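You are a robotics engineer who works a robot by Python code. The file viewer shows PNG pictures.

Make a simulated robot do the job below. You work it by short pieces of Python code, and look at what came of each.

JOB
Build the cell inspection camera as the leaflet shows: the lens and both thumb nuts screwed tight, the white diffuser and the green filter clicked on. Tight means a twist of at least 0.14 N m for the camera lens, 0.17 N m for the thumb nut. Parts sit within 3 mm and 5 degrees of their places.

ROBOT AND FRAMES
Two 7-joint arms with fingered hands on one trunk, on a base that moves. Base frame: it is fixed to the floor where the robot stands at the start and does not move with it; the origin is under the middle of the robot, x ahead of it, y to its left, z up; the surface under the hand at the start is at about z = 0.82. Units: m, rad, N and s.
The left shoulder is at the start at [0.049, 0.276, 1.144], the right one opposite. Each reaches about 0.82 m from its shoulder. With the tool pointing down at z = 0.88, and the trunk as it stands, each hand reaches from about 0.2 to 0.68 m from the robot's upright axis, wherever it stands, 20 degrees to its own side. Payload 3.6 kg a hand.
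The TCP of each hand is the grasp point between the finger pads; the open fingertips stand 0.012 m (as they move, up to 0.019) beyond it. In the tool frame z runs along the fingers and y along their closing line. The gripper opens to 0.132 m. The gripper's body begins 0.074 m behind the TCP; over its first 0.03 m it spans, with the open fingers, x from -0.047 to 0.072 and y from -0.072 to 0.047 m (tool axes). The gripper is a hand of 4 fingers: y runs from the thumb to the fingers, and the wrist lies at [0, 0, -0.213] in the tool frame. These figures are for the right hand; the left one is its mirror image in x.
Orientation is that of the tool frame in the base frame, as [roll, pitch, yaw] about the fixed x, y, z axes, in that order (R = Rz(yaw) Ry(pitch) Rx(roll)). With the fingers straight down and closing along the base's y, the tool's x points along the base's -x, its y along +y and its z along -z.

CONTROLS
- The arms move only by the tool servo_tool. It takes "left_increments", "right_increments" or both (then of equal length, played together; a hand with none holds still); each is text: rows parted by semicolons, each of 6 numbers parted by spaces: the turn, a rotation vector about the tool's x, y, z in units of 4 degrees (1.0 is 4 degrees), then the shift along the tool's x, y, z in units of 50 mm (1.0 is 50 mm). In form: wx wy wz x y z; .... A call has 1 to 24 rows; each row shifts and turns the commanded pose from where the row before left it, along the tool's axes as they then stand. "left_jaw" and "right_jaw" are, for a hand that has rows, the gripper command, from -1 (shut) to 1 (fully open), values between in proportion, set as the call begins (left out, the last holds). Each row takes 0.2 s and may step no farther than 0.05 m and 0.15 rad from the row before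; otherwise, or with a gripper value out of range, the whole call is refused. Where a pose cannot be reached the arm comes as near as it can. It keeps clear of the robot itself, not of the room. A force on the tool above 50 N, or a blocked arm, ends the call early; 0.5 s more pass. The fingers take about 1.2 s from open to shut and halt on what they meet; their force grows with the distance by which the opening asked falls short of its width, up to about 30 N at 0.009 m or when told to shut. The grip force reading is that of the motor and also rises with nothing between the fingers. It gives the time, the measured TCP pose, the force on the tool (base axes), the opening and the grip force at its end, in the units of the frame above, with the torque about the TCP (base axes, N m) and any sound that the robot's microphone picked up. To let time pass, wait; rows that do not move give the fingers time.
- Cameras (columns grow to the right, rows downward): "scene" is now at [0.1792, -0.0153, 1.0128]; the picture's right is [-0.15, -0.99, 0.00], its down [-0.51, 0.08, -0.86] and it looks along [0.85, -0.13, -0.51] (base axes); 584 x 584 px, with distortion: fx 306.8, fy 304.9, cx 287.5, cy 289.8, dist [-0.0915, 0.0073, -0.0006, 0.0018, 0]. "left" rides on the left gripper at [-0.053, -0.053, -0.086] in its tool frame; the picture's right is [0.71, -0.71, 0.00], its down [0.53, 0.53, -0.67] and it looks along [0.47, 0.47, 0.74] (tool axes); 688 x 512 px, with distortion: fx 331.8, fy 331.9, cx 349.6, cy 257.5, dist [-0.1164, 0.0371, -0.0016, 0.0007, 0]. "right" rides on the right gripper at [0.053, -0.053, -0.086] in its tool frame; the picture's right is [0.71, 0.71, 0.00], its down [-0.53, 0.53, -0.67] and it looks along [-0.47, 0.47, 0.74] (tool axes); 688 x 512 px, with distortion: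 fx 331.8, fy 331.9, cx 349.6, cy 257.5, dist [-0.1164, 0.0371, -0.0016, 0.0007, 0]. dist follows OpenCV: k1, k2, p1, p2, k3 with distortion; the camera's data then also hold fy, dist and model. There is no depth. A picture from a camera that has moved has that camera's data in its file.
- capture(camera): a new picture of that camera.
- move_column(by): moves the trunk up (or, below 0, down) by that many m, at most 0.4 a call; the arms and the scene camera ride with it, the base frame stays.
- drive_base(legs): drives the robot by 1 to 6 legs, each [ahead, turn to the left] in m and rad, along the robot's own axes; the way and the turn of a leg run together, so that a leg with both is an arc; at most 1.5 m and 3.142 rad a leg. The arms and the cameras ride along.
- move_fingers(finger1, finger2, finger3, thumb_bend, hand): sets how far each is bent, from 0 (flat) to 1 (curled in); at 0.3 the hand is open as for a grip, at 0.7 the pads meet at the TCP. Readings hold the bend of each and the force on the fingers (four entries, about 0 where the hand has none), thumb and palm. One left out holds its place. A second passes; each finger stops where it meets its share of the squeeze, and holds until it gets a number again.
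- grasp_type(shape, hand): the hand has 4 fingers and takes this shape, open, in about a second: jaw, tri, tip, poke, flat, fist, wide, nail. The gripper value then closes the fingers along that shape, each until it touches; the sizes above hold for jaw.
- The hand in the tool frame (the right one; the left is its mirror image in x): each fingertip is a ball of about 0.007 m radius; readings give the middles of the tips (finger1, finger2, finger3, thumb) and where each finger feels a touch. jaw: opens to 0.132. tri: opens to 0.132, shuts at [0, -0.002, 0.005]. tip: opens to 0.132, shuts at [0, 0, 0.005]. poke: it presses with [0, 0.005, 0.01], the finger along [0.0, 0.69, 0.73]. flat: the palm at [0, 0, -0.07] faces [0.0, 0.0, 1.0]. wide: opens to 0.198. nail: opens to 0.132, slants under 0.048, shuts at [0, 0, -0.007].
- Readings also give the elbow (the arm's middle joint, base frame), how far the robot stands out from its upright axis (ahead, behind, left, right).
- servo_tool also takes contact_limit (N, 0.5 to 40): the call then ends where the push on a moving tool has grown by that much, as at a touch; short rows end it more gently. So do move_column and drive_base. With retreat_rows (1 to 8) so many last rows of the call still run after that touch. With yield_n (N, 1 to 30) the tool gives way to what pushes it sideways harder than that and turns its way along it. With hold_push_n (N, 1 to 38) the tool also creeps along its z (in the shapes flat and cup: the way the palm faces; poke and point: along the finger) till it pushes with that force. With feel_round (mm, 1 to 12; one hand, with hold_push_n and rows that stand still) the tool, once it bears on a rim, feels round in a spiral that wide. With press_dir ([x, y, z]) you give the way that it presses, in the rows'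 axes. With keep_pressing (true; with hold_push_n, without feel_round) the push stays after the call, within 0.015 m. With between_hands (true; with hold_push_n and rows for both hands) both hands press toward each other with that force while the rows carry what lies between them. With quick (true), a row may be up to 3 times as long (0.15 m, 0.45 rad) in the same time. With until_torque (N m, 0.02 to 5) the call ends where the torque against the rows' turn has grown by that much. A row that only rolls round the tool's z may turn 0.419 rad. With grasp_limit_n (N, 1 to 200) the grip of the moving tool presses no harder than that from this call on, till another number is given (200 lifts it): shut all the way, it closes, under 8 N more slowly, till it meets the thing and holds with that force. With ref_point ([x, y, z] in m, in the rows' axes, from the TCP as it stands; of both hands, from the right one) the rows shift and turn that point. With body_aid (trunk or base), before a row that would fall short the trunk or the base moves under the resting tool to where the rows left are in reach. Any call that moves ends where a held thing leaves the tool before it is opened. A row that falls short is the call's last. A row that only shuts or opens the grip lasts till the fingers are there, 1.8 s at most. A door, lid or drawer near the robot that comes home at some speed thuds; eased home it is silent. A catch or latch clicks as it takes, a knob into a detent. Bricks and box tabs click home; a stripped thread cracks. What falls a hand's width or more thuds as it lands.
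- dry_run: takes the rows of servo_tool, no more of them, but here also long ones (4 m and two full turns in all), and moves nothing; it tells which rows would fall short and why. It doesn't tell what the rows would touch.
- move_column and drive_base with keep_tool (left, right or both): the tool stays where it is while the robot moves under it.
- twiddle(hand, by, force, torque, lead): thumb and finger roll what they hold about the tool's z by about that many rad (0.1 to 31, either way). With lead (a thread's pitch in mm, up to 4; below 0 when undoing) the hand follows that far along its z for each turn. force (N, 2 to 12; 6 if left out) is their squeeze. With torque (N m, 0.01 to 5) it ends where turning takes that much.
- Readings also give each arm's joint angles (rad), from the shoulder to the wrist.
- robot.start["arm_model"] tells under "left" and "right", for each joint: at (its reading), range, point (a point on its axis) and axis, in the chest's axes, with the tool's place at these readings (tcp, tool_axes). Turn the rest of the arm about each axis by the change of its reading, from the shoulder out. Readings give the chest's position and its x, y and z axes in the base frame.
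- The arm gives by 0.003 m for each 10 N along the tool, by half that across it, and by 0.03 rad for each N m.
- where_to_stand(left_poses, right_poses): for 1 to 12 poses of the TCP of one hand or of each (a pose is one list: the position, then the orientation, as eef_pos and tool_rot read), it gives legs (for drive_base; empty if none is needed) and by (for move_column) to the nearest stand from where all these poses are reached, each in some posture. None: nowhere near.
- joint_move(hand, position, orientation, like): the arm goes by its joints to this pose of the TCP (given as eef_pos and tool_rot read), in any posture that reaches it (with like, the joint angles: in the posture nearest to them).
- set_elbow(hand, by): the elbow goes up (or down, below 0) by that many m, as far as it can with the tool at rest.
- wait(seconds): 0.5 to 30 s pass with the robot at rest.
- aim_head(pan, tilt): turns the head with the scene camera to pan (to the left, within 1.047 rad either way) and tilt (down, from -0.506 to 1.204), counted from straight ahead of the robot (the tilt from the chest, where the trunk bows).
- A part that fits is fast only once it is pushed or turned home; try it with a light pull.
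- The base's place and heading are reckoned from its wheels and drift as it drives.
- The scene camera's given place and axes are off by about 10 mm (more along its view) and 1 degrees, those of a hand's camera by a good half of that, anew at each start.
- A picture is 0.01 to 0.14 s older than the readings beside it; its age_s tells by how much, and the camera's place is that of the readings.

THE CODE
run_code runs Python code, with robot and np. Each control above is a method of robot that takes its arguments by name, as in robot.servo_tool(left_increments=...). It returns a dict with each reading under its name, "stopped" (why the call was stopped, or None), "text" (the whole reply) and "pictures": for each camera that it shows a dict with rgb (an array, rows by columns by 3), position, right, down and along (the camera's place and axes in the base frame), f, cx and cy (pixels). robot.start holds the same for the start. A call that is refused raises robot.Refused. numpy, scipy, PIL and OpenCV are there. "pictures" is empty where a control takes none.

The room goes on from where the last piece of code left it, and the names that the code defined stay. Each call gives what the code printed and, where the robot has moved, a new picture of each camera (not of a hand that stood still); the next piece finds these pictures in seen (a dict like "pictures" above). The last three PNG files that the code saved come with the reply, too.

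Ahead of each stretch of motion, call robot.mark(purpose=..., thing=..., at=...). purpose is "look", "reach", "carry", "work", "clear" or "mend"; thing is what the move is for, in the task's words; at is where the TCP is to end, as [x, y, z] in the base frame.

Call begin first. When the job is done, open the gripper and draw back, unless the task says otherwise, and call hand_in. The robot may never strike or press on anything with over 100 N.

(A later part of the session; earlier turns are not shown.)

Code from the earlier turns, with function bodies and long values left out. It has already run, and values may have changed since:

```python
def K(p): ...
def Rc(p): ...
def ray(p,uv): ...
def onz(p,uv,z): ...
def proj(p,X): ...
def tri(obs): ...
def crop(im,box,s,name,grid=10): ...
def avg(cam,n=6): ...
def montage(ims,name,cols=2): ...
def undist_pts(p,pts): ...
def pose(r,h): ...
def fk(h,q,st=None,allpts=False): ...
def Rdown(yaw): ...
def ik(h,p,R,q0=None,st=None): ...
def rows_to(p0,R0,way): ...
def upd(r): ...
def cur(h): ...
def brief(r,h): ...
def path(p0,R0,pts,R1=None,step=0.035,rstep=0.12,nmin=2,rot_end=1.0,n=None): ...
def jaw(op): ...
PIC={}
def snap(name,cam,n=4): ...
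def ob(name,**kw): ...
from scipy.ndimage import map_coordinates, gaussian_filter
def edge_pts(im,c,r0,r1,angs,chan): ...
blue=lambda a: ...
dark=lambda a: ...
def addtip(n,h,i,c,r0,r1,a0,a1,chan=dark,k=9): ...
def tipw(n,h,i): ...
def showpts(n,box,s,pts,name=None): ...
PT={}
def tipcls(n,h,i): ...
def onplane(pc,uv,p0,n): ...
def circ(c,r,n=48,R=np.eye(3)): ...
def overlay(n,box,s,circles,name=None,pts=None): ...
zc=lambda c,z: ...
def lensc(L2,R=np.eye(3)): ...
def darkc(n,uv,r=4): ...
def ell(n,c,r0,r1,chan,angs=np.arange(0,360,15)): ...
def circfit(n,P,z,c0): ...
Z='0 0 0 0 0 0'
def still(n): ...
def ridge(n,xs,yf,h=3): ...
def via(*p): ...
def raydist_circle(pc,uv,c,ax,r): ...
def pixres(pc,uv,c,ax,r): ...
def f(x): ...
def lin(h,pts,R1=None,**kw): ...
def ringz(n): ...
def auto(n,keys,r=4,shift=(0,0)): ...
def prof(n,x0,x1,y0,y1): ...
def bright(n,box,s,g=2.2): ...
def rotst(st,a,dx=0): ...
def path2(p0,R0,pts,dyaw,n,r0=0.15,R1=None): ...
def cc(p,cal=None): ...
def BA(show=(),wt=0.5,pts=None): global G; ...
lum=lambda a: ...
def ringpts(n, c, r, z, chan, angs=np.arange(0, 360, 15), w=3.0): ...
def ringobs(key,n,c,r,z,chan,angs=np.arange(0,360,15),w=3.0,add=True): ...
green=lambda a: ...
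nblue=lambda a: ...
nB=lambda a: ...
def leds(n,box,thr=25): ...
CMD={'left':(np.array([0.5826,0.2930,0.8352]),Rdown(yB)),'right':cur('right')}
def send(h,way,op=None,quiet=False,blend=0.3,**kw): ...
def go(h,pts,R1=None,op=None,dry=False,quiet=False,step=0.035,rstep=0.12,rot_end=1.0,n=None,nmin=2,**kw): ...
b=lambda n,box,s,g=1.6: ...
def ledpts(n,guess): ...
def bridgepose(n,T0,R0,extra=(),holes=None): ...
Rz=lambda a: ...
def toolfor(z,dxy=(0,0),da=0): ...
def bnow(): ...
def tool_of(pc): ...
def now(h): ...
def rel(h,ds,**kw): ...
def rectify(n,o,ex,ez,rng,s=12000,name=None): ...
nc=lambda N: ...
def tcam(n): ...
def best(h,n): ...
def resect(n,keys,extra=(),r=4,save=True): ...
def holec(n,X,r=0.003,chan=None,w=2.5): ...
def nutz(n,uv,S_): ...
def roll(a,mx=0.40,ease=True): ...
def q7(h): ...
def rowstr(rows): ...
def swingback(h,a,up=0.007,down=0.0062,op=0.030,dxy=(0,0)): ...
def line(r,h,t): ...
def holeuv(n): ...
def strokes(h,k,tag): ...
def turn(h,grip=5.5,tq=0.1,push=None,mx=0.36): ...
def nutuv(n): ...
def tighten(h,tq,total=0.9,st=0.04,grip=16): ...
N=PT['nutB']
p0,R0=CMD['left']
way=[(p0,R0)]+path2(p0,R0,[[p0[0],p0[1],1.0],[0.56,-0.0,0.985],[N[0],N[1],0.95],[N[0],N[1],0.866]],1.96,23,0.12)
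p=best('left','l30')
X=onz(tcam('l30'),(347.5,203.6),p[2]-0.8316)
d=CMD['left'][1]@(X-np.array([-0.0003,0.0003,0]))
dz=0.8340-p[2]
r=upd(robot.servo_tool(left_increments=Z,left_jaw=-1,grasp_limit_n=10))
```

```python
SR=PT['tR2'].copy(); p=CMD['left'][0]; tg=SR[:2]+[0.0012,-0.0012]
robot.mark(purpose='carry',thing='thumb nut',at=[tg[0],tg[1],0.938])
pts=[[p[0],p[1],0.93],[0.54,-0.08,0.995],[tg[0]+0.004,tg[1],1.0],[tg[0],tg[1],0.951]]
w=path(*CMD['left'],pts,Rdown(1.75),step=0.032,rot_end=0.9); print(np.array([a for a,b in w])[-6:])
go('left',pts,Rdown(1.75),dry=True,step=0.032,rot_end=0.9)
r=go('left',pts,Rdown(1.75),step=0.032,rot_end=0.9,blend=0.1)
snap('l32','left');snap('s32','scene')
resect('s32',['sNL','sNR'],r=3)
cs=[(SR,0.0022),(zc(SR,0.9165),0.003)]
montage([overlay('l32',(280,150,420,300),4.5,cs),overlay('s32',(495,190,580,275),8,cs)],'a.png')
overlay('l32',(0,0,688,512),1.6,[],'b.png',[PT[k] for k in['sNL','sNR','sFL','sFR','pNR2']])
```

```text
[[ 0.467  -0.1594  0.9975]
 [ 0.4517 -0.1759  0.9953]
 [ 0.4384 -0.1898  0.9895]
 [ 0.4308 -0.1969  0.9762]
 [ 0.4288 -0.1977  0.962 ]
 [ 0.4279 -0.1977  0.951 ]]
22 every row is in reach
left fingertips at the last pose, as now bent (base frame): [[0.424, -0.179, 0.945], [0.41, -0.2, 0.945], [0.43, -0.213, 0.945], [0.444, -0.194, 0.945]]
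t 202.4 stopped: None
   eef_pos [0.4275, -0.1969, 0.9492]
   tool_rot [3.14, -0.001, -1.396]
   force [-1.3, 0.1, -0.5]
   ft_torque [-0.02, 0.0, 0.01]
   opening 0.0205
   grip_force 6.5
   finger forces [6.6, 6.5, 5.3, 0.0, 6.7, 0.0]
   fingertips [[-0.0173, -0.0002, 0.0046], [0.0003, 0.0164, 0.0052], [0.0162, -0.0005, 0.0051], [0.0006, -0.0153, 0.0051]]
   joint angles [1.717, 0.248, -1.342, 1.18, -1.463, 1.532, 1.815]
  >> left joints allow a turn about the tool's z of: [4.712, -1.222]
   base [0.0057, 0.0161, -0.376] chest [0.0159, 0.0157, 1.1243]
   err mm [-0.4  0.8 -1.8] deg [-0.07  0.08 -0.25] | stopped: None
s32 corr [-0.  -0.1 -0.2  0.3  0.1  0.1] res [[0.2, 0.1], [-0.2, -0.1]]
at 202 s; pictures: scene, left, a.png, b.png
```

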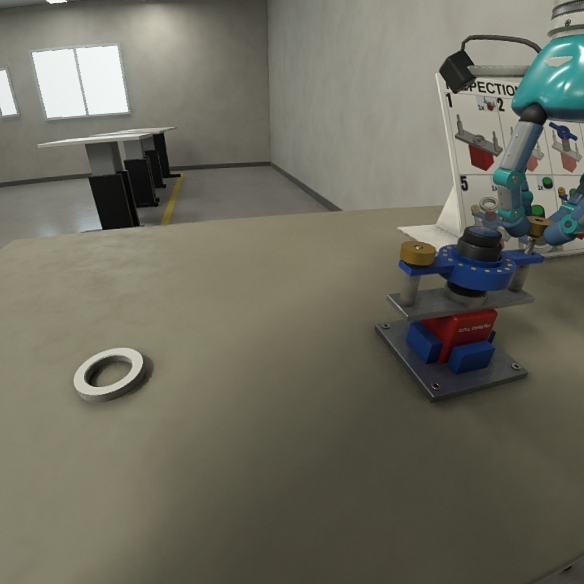

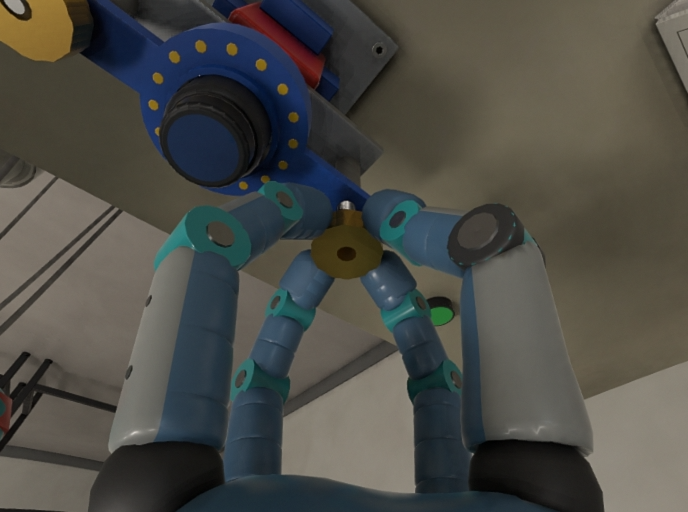

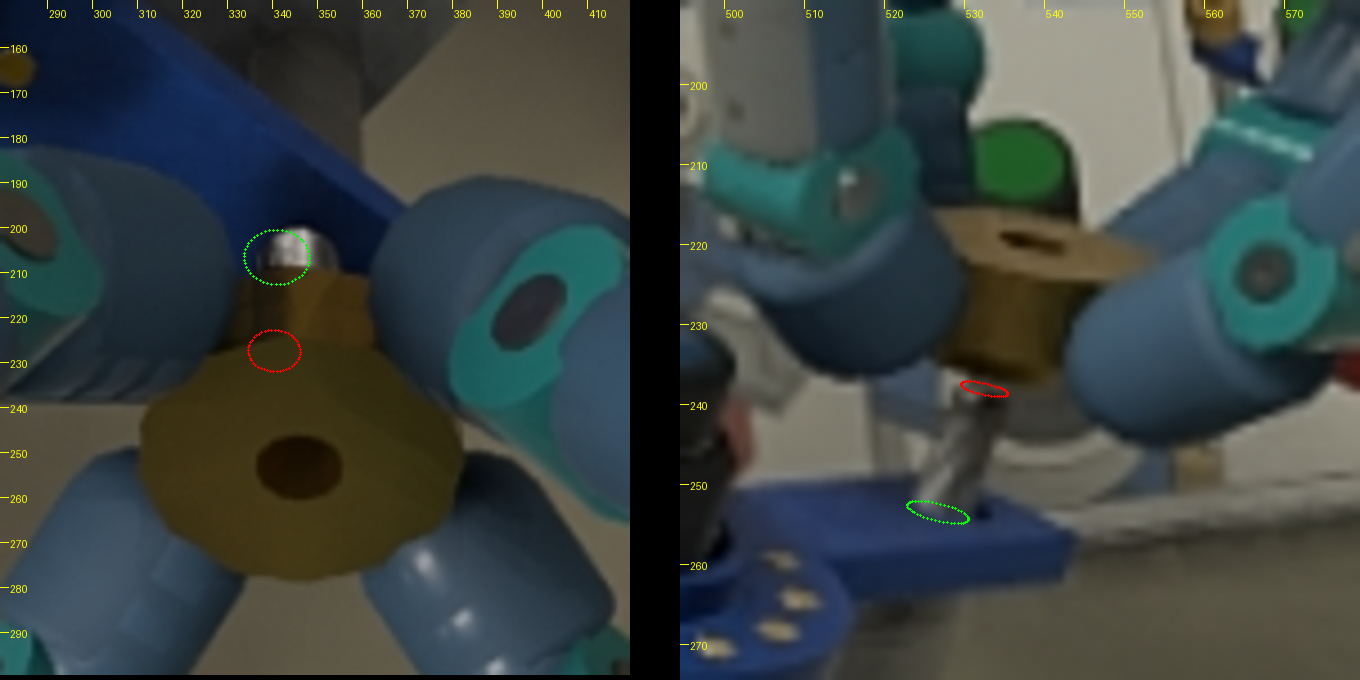

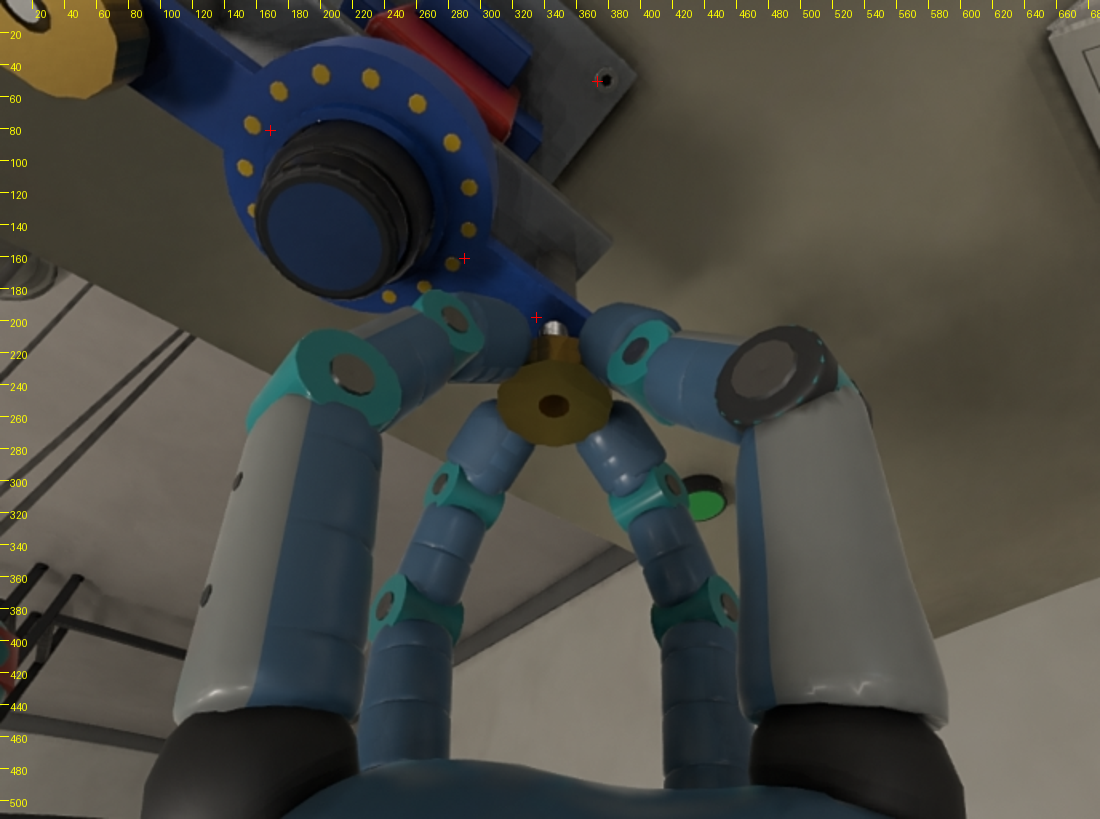

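```python
resect('l32',[],extra=[(PT['sFR'],darkc('l32',(378.5,49.5),4)),(zc(SR,0.9166),(346.2,205.8))])
Xn,e=tri([(cc('l32'),(346.0,253.2)),(cc('s32'),(538.6,219.7))]); print('nut top',Xn,e,'off',(Xn-SR)*1000)
d=(SR-Xn)[:2]*0.8
assert np.linalg.norm(d)<0.0015
r=rel('left',[[d[0],d[1],-z] for z in (0.001,0.003,0.005,0.007,0.009,0.011,0.0125,0.014,0.0155,0.017)],contact_limit=3,grasp_limit_n=9)
snap('l33','left');snap('s33','scene'); p=best('left','l33')
montage([crop(PIC['l33'],(280,150,420,300),4.5,None),crop(PIC['s33'],(495,190,580,275),8,None)],'a.png')
```

```text
l32 corr [-0.1 -1.2 -2.1 -2.1  0.4  0.4] res [[-1.4, -0.1], [0.5, 0.1]]
nut top [ 0.427  -0.1961  0.9464] [np.float64(7.639260187875655e-05), np.float64(7.63926018788615e-05)] off [ 0.2339  0.4869 15.8802]
t 205.0 stopped: stopped in row 10 (left hand): the force on the tool changed by as much as was asked; the commanded pose now lies on the row's line, as far along as the tool got
   eef_pos [0.4263, -0.1977, 0.9362]
   tool_rot [3.14, -0.001, -1.394]
   force [-0.1, 1.1, 0.1]
   ft_torque [0.02, -0.01, 0.01]
   opening 0.0211
   grip_force 8.6
   finger forces [8.5, 8.9, 6.8, 0.0, 8.8, 0.1]
   fingertips [[-0.0173, -0.0002, 0.0046], [0.0003, 0.0164, 0.0052], [0.0162, -0.0005, 0.0051], [0.0006, -0.0153, 0.0051]]
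   joint angles [1.702, 0.239, -1.354, 1.176, -1.475, 1.515, 1.817]
  >> left joints allow a turn about the tool's z of: [4.712, -1.222]
  >> stopped in row 10 (left hand): the force on the tool changed by as much as was asked; the commanded pose now lies on the row's line, as far along as the tool got
   base [0.0057, 0.0161, -0.376] chest [0.0159, 0.0158, 1.1243]
   err mm [-1.4  0.3  2.4] deg [-0.07  0.07 -0.11] | stopped: stopped in row 10 (left hand): the force on the tool changed by as much as was asked; the commanded pose now lies on the row's line, as far along as the tool got
cmd [ 0.4263 -0.1977  0.9362] read [ 0.4263 -0.1977  0.9362] cam [ 0.4283 -0.199   0.9376]
at 205 s; pictures: scene, left, a.png
```

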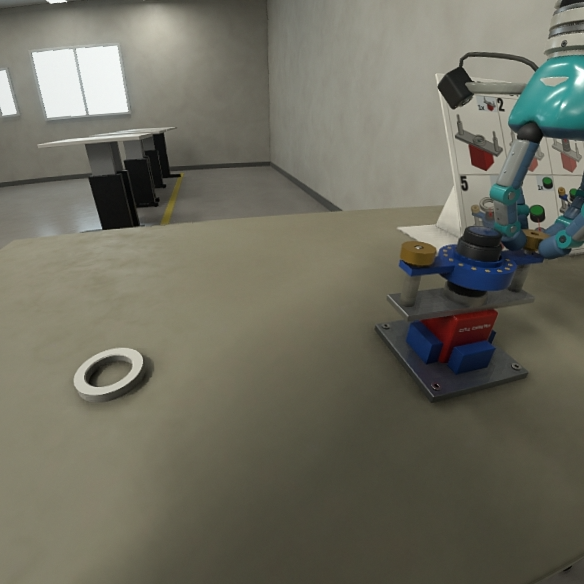

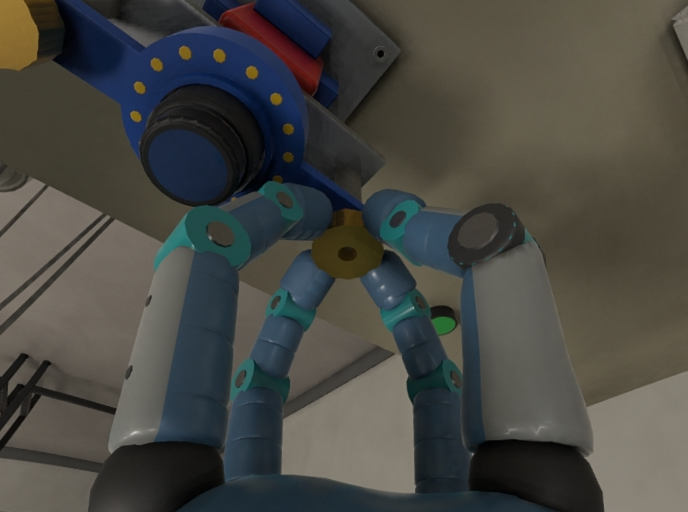

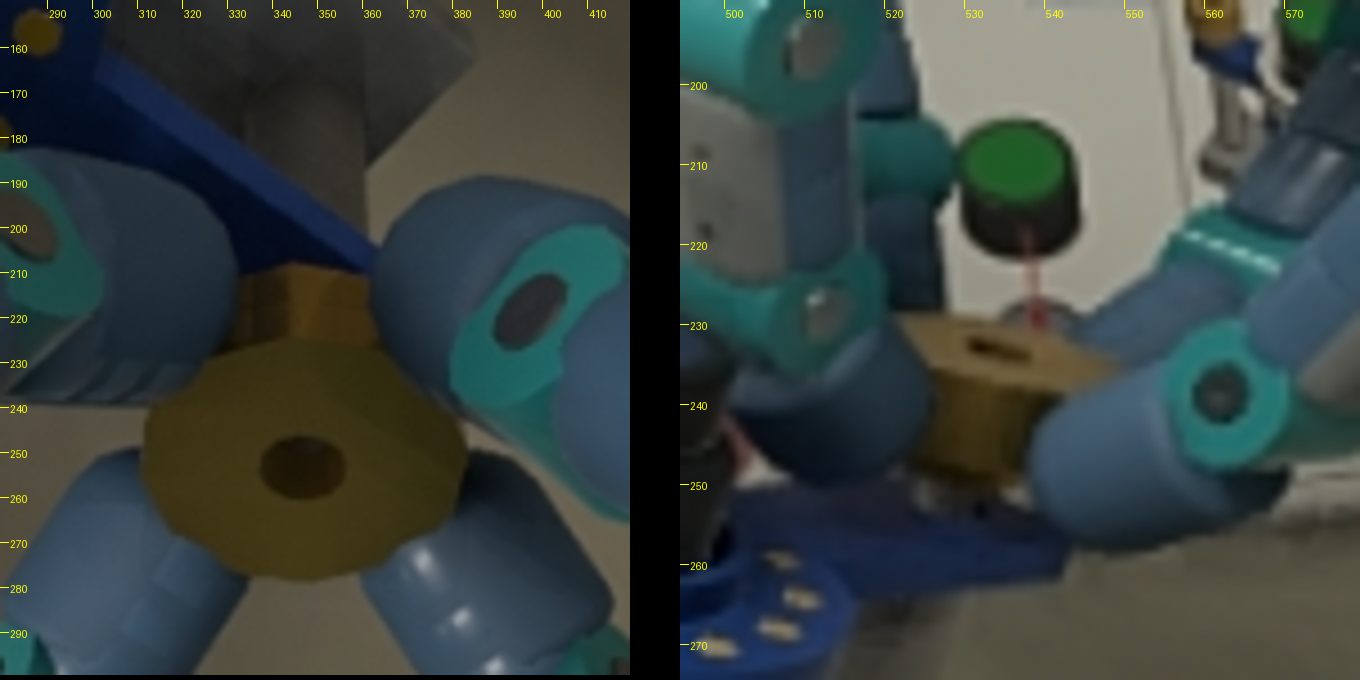

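```python
print('nut top',nutz('s32',(534.3,233.3),SR))
def turn(h,grip=5.5,tq=0.1,push=None,mx=0.36,end=-2.2,first=True):
    kw={'hold_push_n':push} if push else {}
    r=upd(robot.servo_tool(**{h+'_increments':(Z+'; ' if first else '')+roll(q7(h)-end,mx),h+'_jaw':-1},until_torque=tq,grasp_limit_n=grip,**kw)); line(r,h,'turn'); return r
def look(h='left'):
    snap('_n',h,1); a=gaussian_filter(PIC['_n']['rgb'].astype(float),0.6); y=(a[...,0]-a[...,2])/(a.sum(-1)+20)
    row=y[246:254,296:398].mean(0); g=np.gradient(row); l=296+np.argmax(g[:40]); rr=296+60+np.argmin(g[60:])
    col=y[262:300,342:351].mean(1); v=262+np.argmin(np.gradient(col)); print('   nut centre col',(l+rr)/2,'far edge',v); return (l+rr)/2,v
robot.mark(purpose='work',thing='thumb nut',at=[tg[0],tg[1],0.934])
r=turn('left',grip=7,push=2.5,first=False); look()
assert not r['stopped']
snap('s34','scene')
r=swingback('left',2.85-q7('left'),down=0.0064); u,v=look()
snap('l34','left')
montage([crop(PIC['l34'],(280,150,420,300),4.5,None),crop(PIC['s34'],(495,190,580,275),8,None)],'a.png')
```

```text
nut top 0.9348328406859904
turn t 208.2 pos [0.4268, -0.1964, 0.9359] rot [-3.141, -0.001, 0.87] F [2.1, 1.9, 2.6] Tz 0.02 op 0.0215 grip 7.3 q7 -2.199 elbow z 1.1568 | stop: None []
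   nut centre col 347.5 far edge 280
back t 212.1 pos [0.4268, -0.1962, 0.9355] rot [-3.138, 0.003, -0.364] F [-0.5, -1.1, -1.3] Tz 0.01 op 0.0302 grip 0.0 q7 2.84 elbow z 1.1771 | stop: None []
   nut centre col 347.5 far edge 281
at 212 s; pictures: scene, left, a.png
```

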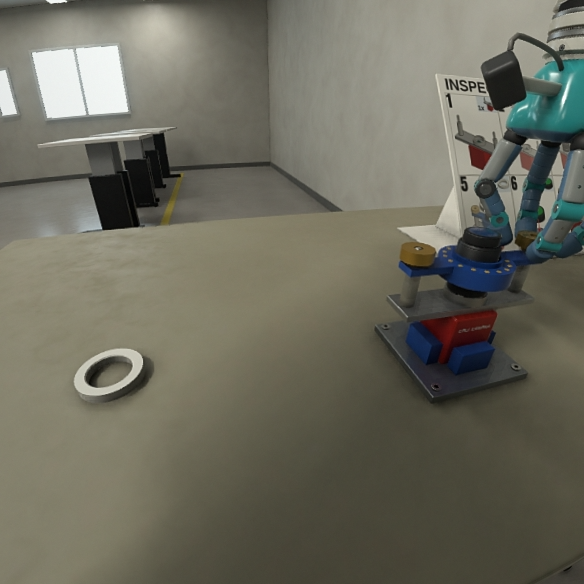

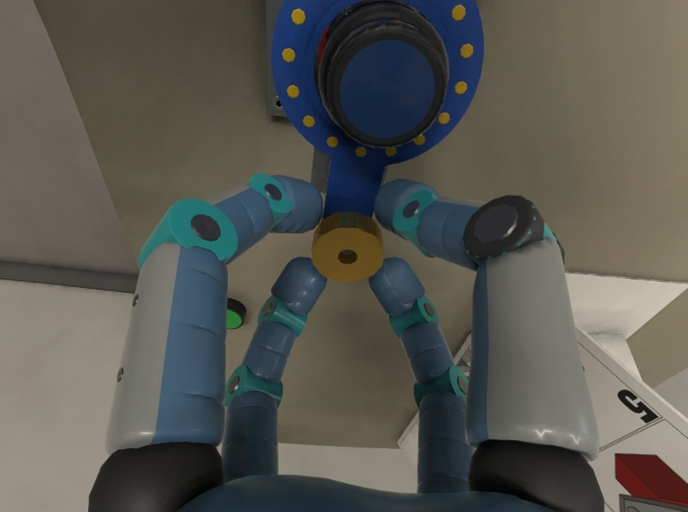

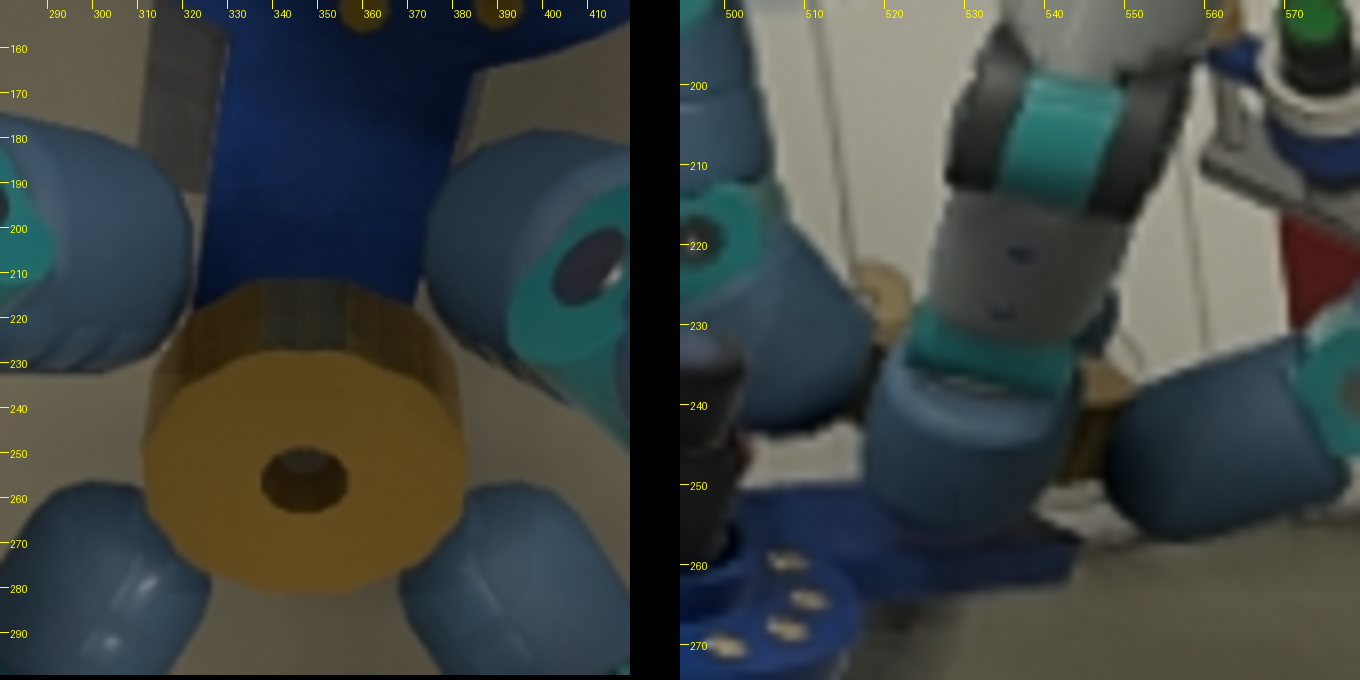

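```python
for i in range(4):
    r=turn('left',mx=0.36 if i<3 else 0.3); u,v2=look()
    if r['stopped'] or abs(r['left_ft_torque'][2])>0.085 or np.linalg.norm(r['left_force'])>8 or i==3: break
    r=swingback('left',2.85-q7('left'),down=0.0078+float(np.clip((278-v)/1850*0.6,-0.0008,0.0008))); u,v=look()
    if r['stopped'] or abs(u-346.5)>4 or abs(v-278)>5: break
snap('l35','left');snap('s35','scene')
montage([crop(PIC['l35'],(280,150,420,300),4.5,None),crop(PIC['s35'],(495,200,580,285),8,None)],'a.png')
```

```text
turn t 216.0 pos [0.4265, -0.1978, 0.9352] rot [-3.135, -0.001, 0.881] F [0.2, 1.6, 0.5] Tz 0.03 op 0.0218 grip 5.5 q7 -2.192 elbow z 1.158 | stop: None []
   nut centre col 348.5 far edge 280
back t 219.9 pos [0.4261, -0.1971, 0.9365] rot [-3.141, 0.002, -0.359] F [0.3, 0.0, -0.5] Tz -0.02 op 0.0293 grip 0.0 q7 2.838 elbow z 1.1809 | stop: None []
   nut centre col 350.0 far edge 279
turn t 223.7 pos [0.4269, -0.1976, 0.936] rot [3.14, -0.005, 0.883] F [0.1, 1.5, 0.1] Tz 0.02 op 0.0185 grip 5.2 q7 -2.183 elbow z 1.1561 | stop: None []
   nut centre col 350.0 far edge 278
back t 227.5 pos [0.4277, -0.1978, 0.9353] rot [3.137, 0.004, -0.367] F [-1.1, 0.1, -0.1] Tz -0.02 op 0.0302 grip 0.1 q7 2.826 elbow z 1.1803 | stop: None []
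   nut centre col 346.5 far edge 277
turn t 231.5 pos [0.4279, -0.1975, 0.9334] rot [-3.138, 0.001, 0.892] F [0.5, 0.8, -0.2] Tz -0.02 op 0.0213 grip 5.8 q7 -2.18 elbow z 1.1555 | stop: None []
   nut centre col 349.0 far edge 279
back t 235.3 pos [0.4255, -0.1985, 0.9347] rot [3.139, 0.003, -0.361] F [-0.6, -0.6, -0.5] Tz 0.03 op 0.0299 grip 0.0 q7 2.831 elbow z 1.1874 | stop: None []
   nut centre col 351.0 far edge 279
at 235 s; pictures: scene, a.png
```

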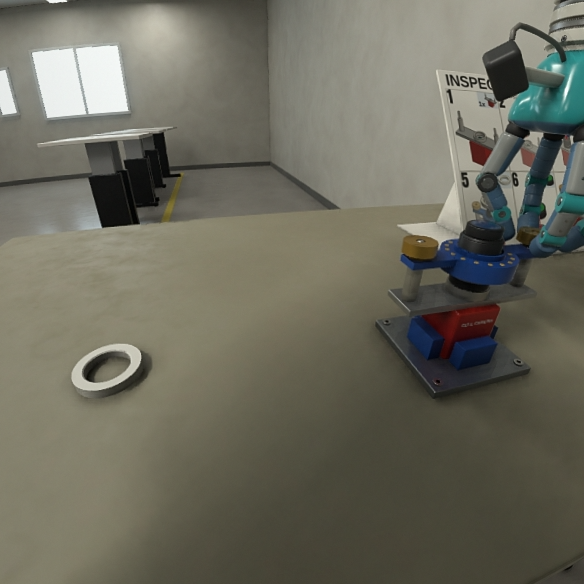

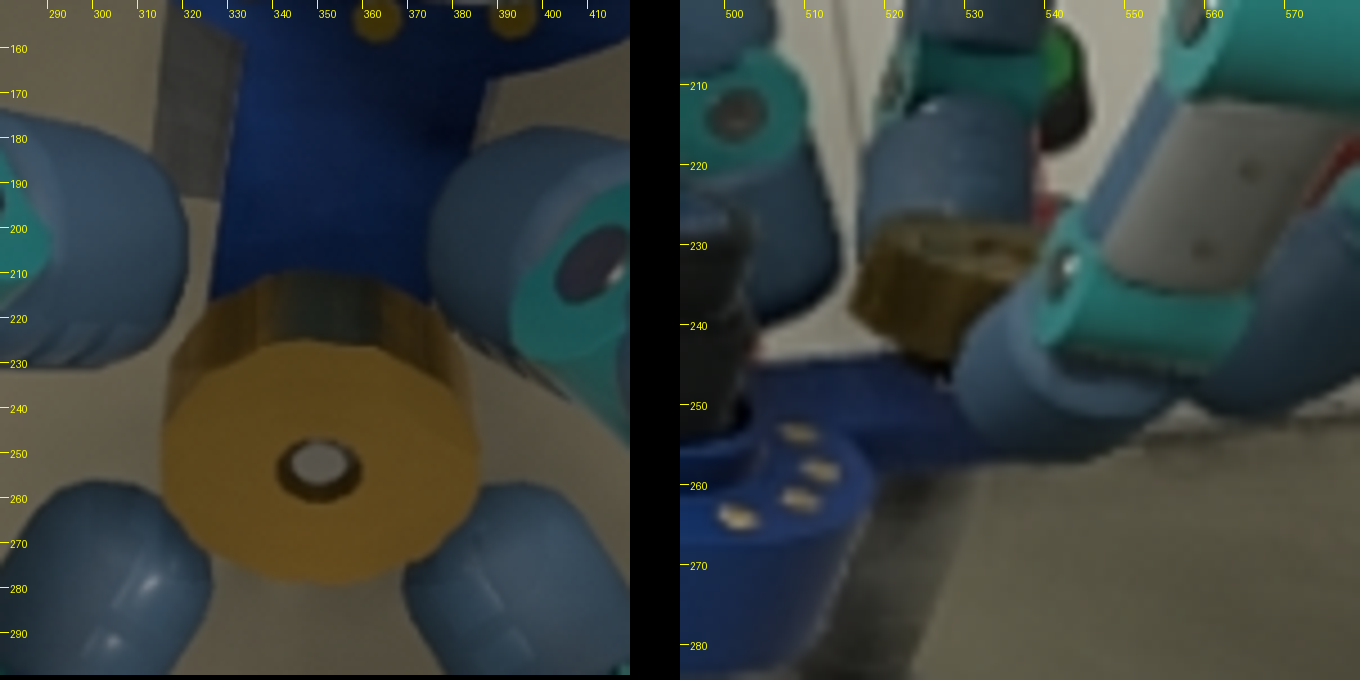

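```python
def turn(h,grip=5.5,tq=0.1,mx=0.36,end=-2.2,du=0):
    s=du*0.00033*0.707/0.05
    pre=('0 0 0 %.4f %.4f 0; '%(s,-s) if abs(du)>1.4 else '')+Z+'; '
    r=upd(robot.servo_tool(**{h+'_increments':pre+roll(q7(h)-end,mx),h+'_jaw':-1},until_torque=tq,grasp_limit_n=grip)); line(r,h,'turn'); return r
r=turn('left',mx=0.33,du=u-347.3); u,v2=look()
if not(r['stopped'] or abs(r['left_ft_torque'][2])>0.085):
    r=swingback('left',2.85-q7('left'),down=0.0074); u,v=look()
    if not r['stopped'] and abs(u-346.5)<6 and abs(v-278)<5:
        r=turn('left',mx=0.26,du=u-347.3); look()
snap('l36','left');snap('s36','scene')
montage([crop(PIC['l36'],(280,150,420,300),4.5,None),crop(PIC['s36'],(495,200,580,285),8,None)],'a.png')
```

```text
turn t 239.4 pos [0.427, -0.1974, 0.9319] rot [-3.137, -0.003, 0.893] F [0.0, 2.7, 0.0] Tz 0.02 op 0.0219 grip 6.2 q7 -2.18 elbow z 1.1558 | stop: None []
   nut centre col 348.0 far edge 280
back t 243.2 pos [0.4278, -0.1961, 0.9344] rot [3.139, 0.001, -0.361] F [-0.3, 0.0, 0.3] Tz 0.01 op 0.0297 grip 0.1 q7 2.833 elbow z 1.1883 | stop: None []
   nut centre col 347.5 far edge 278
turn t 247.1 pos [0.4263, -0.197, 0.9328] rot [3.137, -0.004, -3.103] F [-1.1, 0.6, -0.8] Tz 0.02 op 0.0217 grip 5.8 q7 0.103 elbow z 1.1651 | stop: stopped in row 14 (left hand): the torque grew by the amount asked; the commanded pose is now the measured one []
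   nut centre col 345.5 far edge 281
at 247 s; pictures: scene, left, a.png
```

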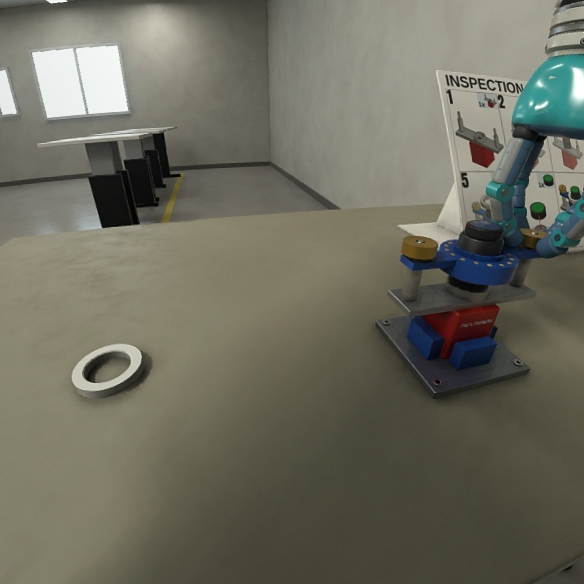

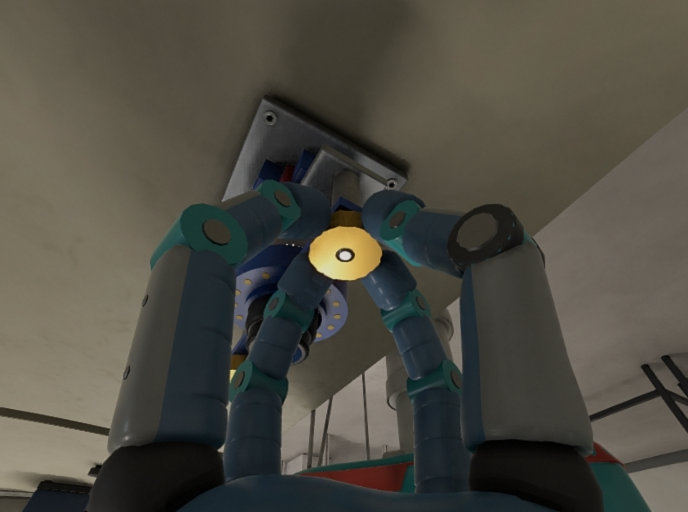

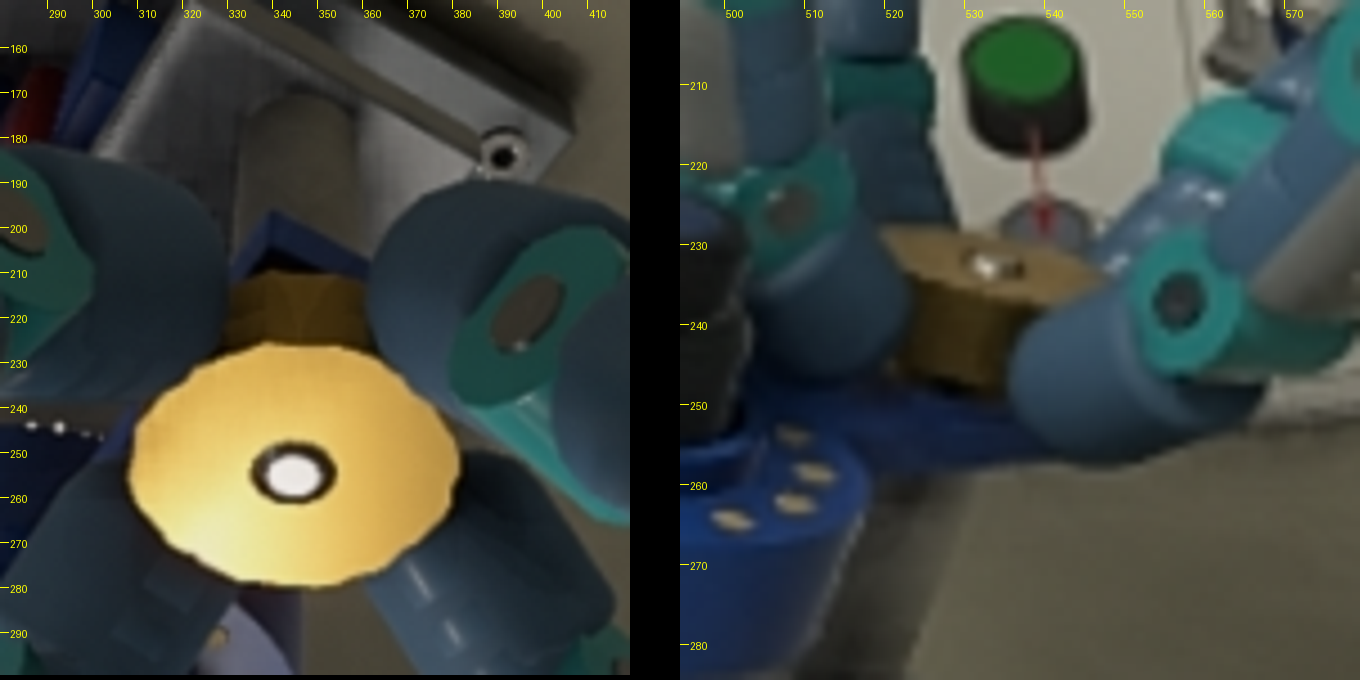

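```python
r=tighten('left',0.225,total=0.9,st=0.045); print(r['left_ft_torque'])
```

```text
tight t 254.4 pos [0.4263, -0.1966, 0.9327] rot [3.139, -0.007, 2.528] F [-0.8, 1.2, -0.1] Tz 0.28 op 0.0203 grip 15.9 q7 -0.548 elbow z 1.1627 | stop: stopped in row 17 (left hand): the torque grew by the amount asked; the commanded pose is now the measured one []
[-0.01, 0.05, 0.28]
at 254 s; pictures: scene, left
```

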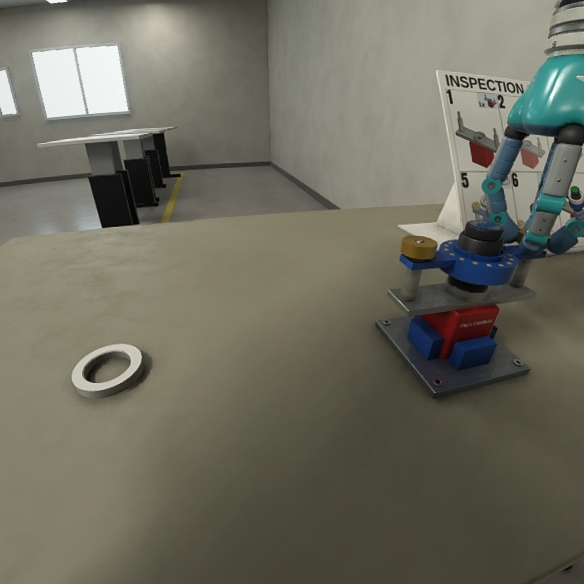

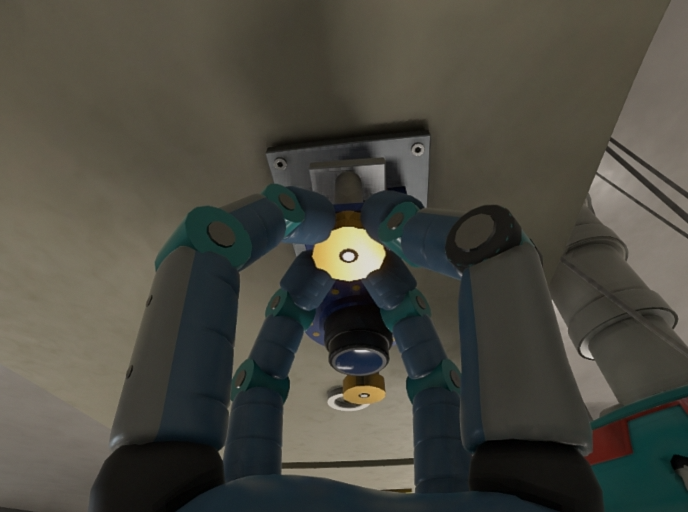

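```python
print([l for l in r['text'].split('\n') if not l.startswith(('left_','right_'))])
CMD['left']=(np.array([0.4270,-0.1972,0.9330]),Rdown(2.528-np.pi))
D=PT['diff'].copy(); yD=np.radians(104.9-135)
robot.mark(purpose='clear',thing='thumb nut',at=[0.427,-0.197,0.98])
p0,R0=CMD['left']
w1=[(p0+[0,0,z],R0) for z in(0,0.006,0.02,0.04)]
pts=[[p0[0],p0[1],1.0],[0.40,-0.02,1.0],[D[0],D[1],0.95],[D[0],D[1],0.865]]
w2=path(w1[-1][0],R0,pts,Rdown(yD))
print(len(w2),robot.dry_run(left_increments=rows_to(p0,R0,w1+w2+[(zc(D,0.829),Rdown(yD))]))['text'])
```

```text
['t: 254.4', "left joints allow a turn about the tool's z of: [2.443, -3.491]", 'trunk travel left (down, up): [-0.397, 0.279]', 'robot x, y, heading: [0.0057, 0.0161, -0.376]', 'stands out: [0.589, 0.253, 0.348, 0.538]', 'chest position: [0.0156, 0.0159, 1.1185]', 'chest axes: [[0.9303, -0.3646, -0.0401], [0.3649, 0.9311, 0.0], [0.0373, -0.0147, 0.9992]]', 'head pan, tilt: [0.421, 0.518]', 'stopped in row 17 (left hand): the torque grew by the amount asked; the commanded pose is now the measured one']
17 every row is in reach
left fingertips at the last pose, as now bent (base frame): [[0.378, 0.155, 0.827], [0.373, 0.176, 0.826], [0.351, 0.171, 0.826], [0.356, 0.149, 0.826]]
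at 254 s; pictures: scene
```

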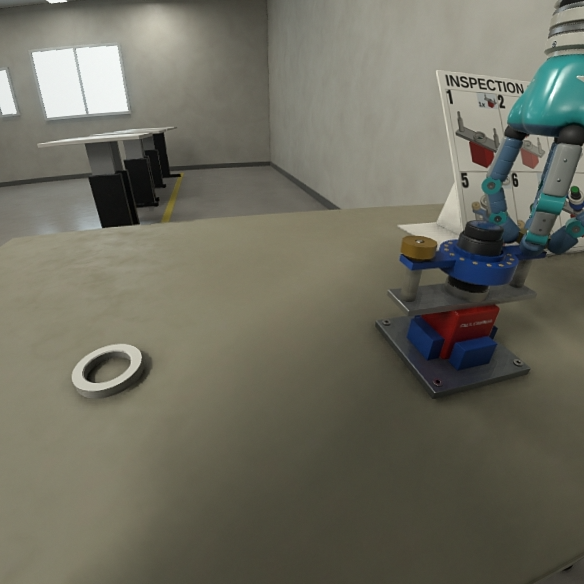

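```python
r=send('left',w1,op=0.033,quiet=True,blend=0.1)
robot.mark(purpose='reach',thing='white diffuser',at=[D[0],D[1],0.831])
r=go('left',pts,Rdown(yD),op=0.074,blend=0.1)
snap('l37','left');snap('s37','scene')
dc=[(D,0.029),(D,0.02),(D-[0,0,0.009],0.029)]
montage([overlay('l37',(250,100,450,290),3.3,dc),overlay('s37',(50,280,170,410),5,dc),crop(PIC['s37'],(385,210,560,320),3.8,None)],'a.png')
```

```text
err mm [-0.7 -1.   1.2] deg [ 0.37  0.16 -0.34] | stopped: None
t 260.9 stopped: None
   eef_pos [0.3641, 0.1579, 0.9249]
   tool_rot [3.14, -0.006, 2.602]
   force [-0.2, 0.7, 0.2]
   ft_torque [-0.03, -0.02, -0.01]
   opening 0.0743
   grip_force 0.0
   finger forces [0.1, 0.1, 0.0, 0.0, 0.0, 0.0]
   fingertips [[-0.0441, -0.0001, 0.0053], [0.0008, 0.0438, 0.0043], [0.0437, 0.0009, 0.0063], [0.0002, -0.0443, 0.0057]]
   joint angles [0.74, 1.011, -0.483, 2.512, -1.606, 2.009, -0.283]
  >> left hand out of reach, approached as far as the arm can: row 14 (row 14: joint 4, 6 at its end (1 is at the shoulder); short by 0.006 m and 0.0 rad)
  >> left joints allow a turn about the tool's z of: [2.618, -3.142]
   base [0.0057, 0.0162, -0.376] chest [0.0151, 0.0169, 1.1202]
   err mm [ 0.8 -3.1 59.9] deg [ 0.25  0.25 -0.82] | stopped: None
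at 261 s; pictures: scene, left, a.png
```

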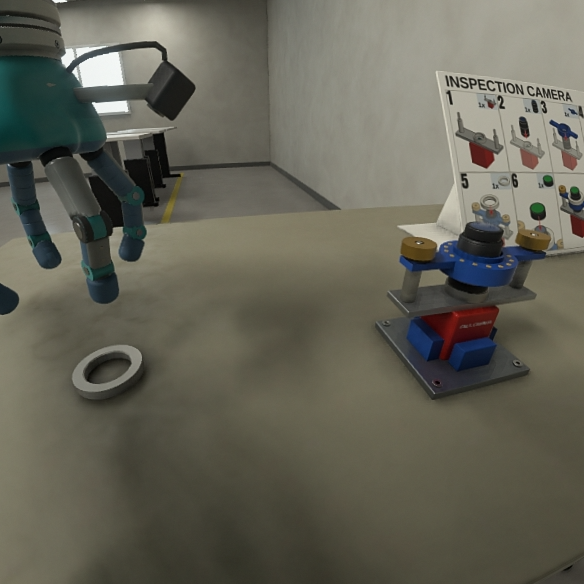

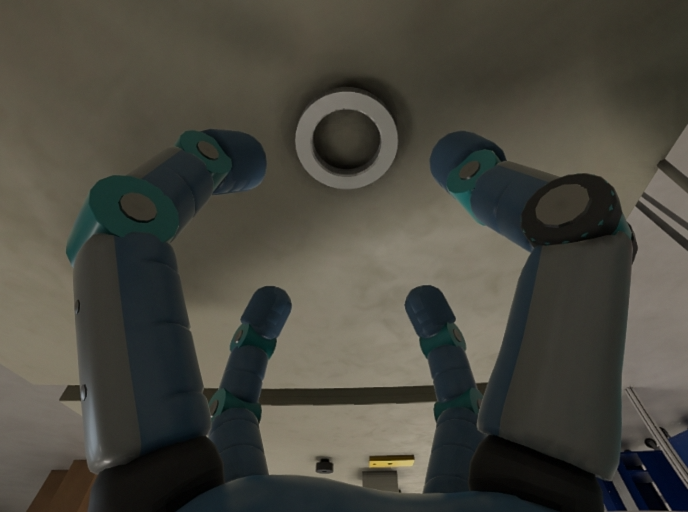

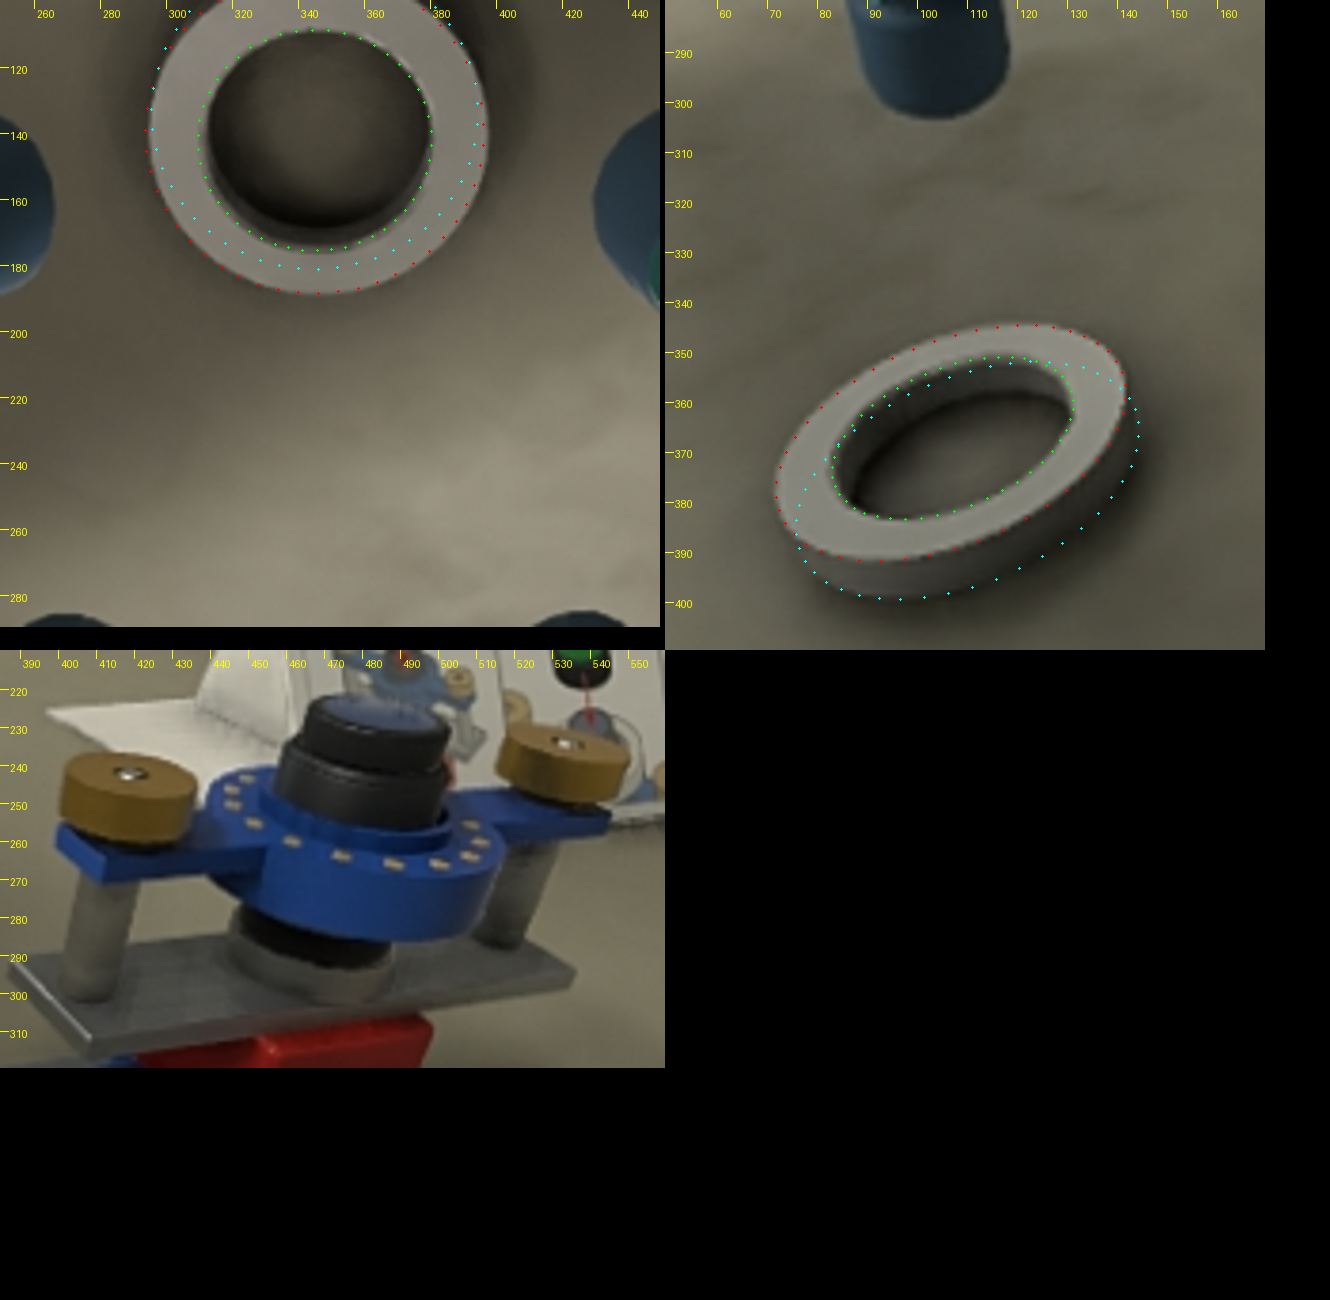

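```python
print(r['left_elbow'],r['left_joint angles'])
CMD['left']=cur('left'); p0,R0=CMD['left']; print(now('left')[0])
w=path(p0,R0,[[D[0]+0.001,D[1]-0.001,0.88],[D[0],D[1],0.829]],Rdown(yD),step=0.02)
w2=path(w[-1][0],Rdown(yD),[[D[0],D[1],0.865],[0.40,0.03,0.98],[0.412,-0.135,1.0],[0.412,-0.143,0.96]],Rdown(yD),step=0.04)
print(len(w),len(w2),robot.dry_run(left_increments=rows_to(p0,R0,w+w2))['text'])
for z in(0.9,0.865,0.83):
    j,e=ik('left',zc(D,z),Rdown(yD),q0=np.array(r['left_joint angles']),st=r); print(z,j.round(2),round(e,4),fk('left',j,r,True)[3])
```

```text
[0.4001, 0.4175, 1.0189] [0.74, 1.011, -0.483, 2.512, -1.606, 2.009, -0.283]
[0.3629 0.1578 0.9247]
7 13 every row is in reach
left fingertips at the last pose, as now bent (base frame): [[0.455, -0.166, 0.956], [0.438, -0.106, 0.956], [0.378, -0.122, 0.955], [0.395, -0.182, 0.955]]
0.9 [ 0.64  0.98 -0.49  2.51 -1.73  2.01 -0.33] 0.0003 [0.3852 0.4246 0.9954]
0.865 [ 0.59  1.02 -0.6   2.5  -1.85  1.9  -0.38] 0.0 [0.375  0.4378 0.9937]
0.83 [ 0.53  1.02 -0.68  2.46 -1.98  1.83 -0.43] 0.0 [0.3627 0.444  0.9816]
at 261 s; pictures: scene
```

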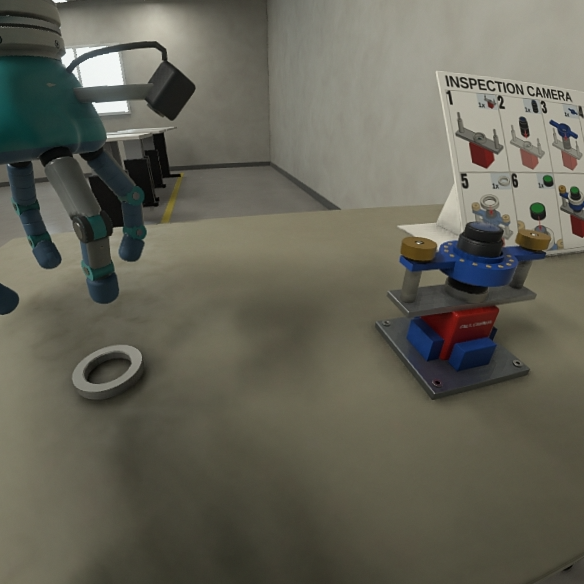

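```python
r=go('left',[[D[0]+0.001,D[1]-0.001,0.88],[D[0]+0.0005,D[1]-0.0008,0.840]],Rdown(yD),step=0.025,blend=0.2)
snap('l38','left'); p=best('left','l38'); print(r['left_elbow'])
c,rr=ringobs('d','l38',D,0.029,0.8271,lum,angs=[a for a in range(0,360,10) if abs(((a-yD*57.3+45)%90)-45)>15 and abs(((a-105+180)%360)-180)<100],w=7,add=False)
pc=cc('l38'); tc=tcam('l38'); X=tc['position']+Rc(tc)@Rc(pc).T@(c-pc['position']); print('ring in tool',X)
overlay('l38',(240,140,460,330),4,[(c,0.029),(c,0.02)],'a.png')
```

```text
t 263.1 stopped: None
   eef_pos [0.3659, 0.1608, 0.8419]
   tool_rot [-3.141, 0.002, 2.621]
   force [-0.1, -0.6, -0.3]
   ft_torque [-0.02, 0.0, -0.02]
   opening 0.0743
   grip_force 0.1
   finger forces [0.0, 0.1, 0.0, 0.0, 0.0, 0.0]
   fingertips [[-0.0441, -0.0001, 0.0053], [0.0008, 0.0438, 0.0043], [0.0437, 0.0009, 0.0063], [0.0002, -0.0443, 0.0057]]
   joint angles [0.642, 1.098, -0.757, 2.477, -1.901, 1.752, -0.372]
  >> left joints allow a turn about the tool's z of: [2.618, -3.491]
   base [0.0057, 0.0161, -0.376] chest [0.0148, 0.0163, 1.1193]
   err mm [2.1 0.6 1.9] deg [-0.09 -0.08  0.27] | stopped: None
cmd [0.3642 0.1603 0.8404] read [0.3659 0.1608 0.8419] cam [0.3654 0.1603 0.8415]
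[0.378, 0.4464, 1.0134]
d l38 [0.3635 0.1607 0.8271] 0.0289 5e-05
ring in tool [ 0.0019 -0.0006  0.0144]
at 263 s; pictures: scene, left, a.png
```

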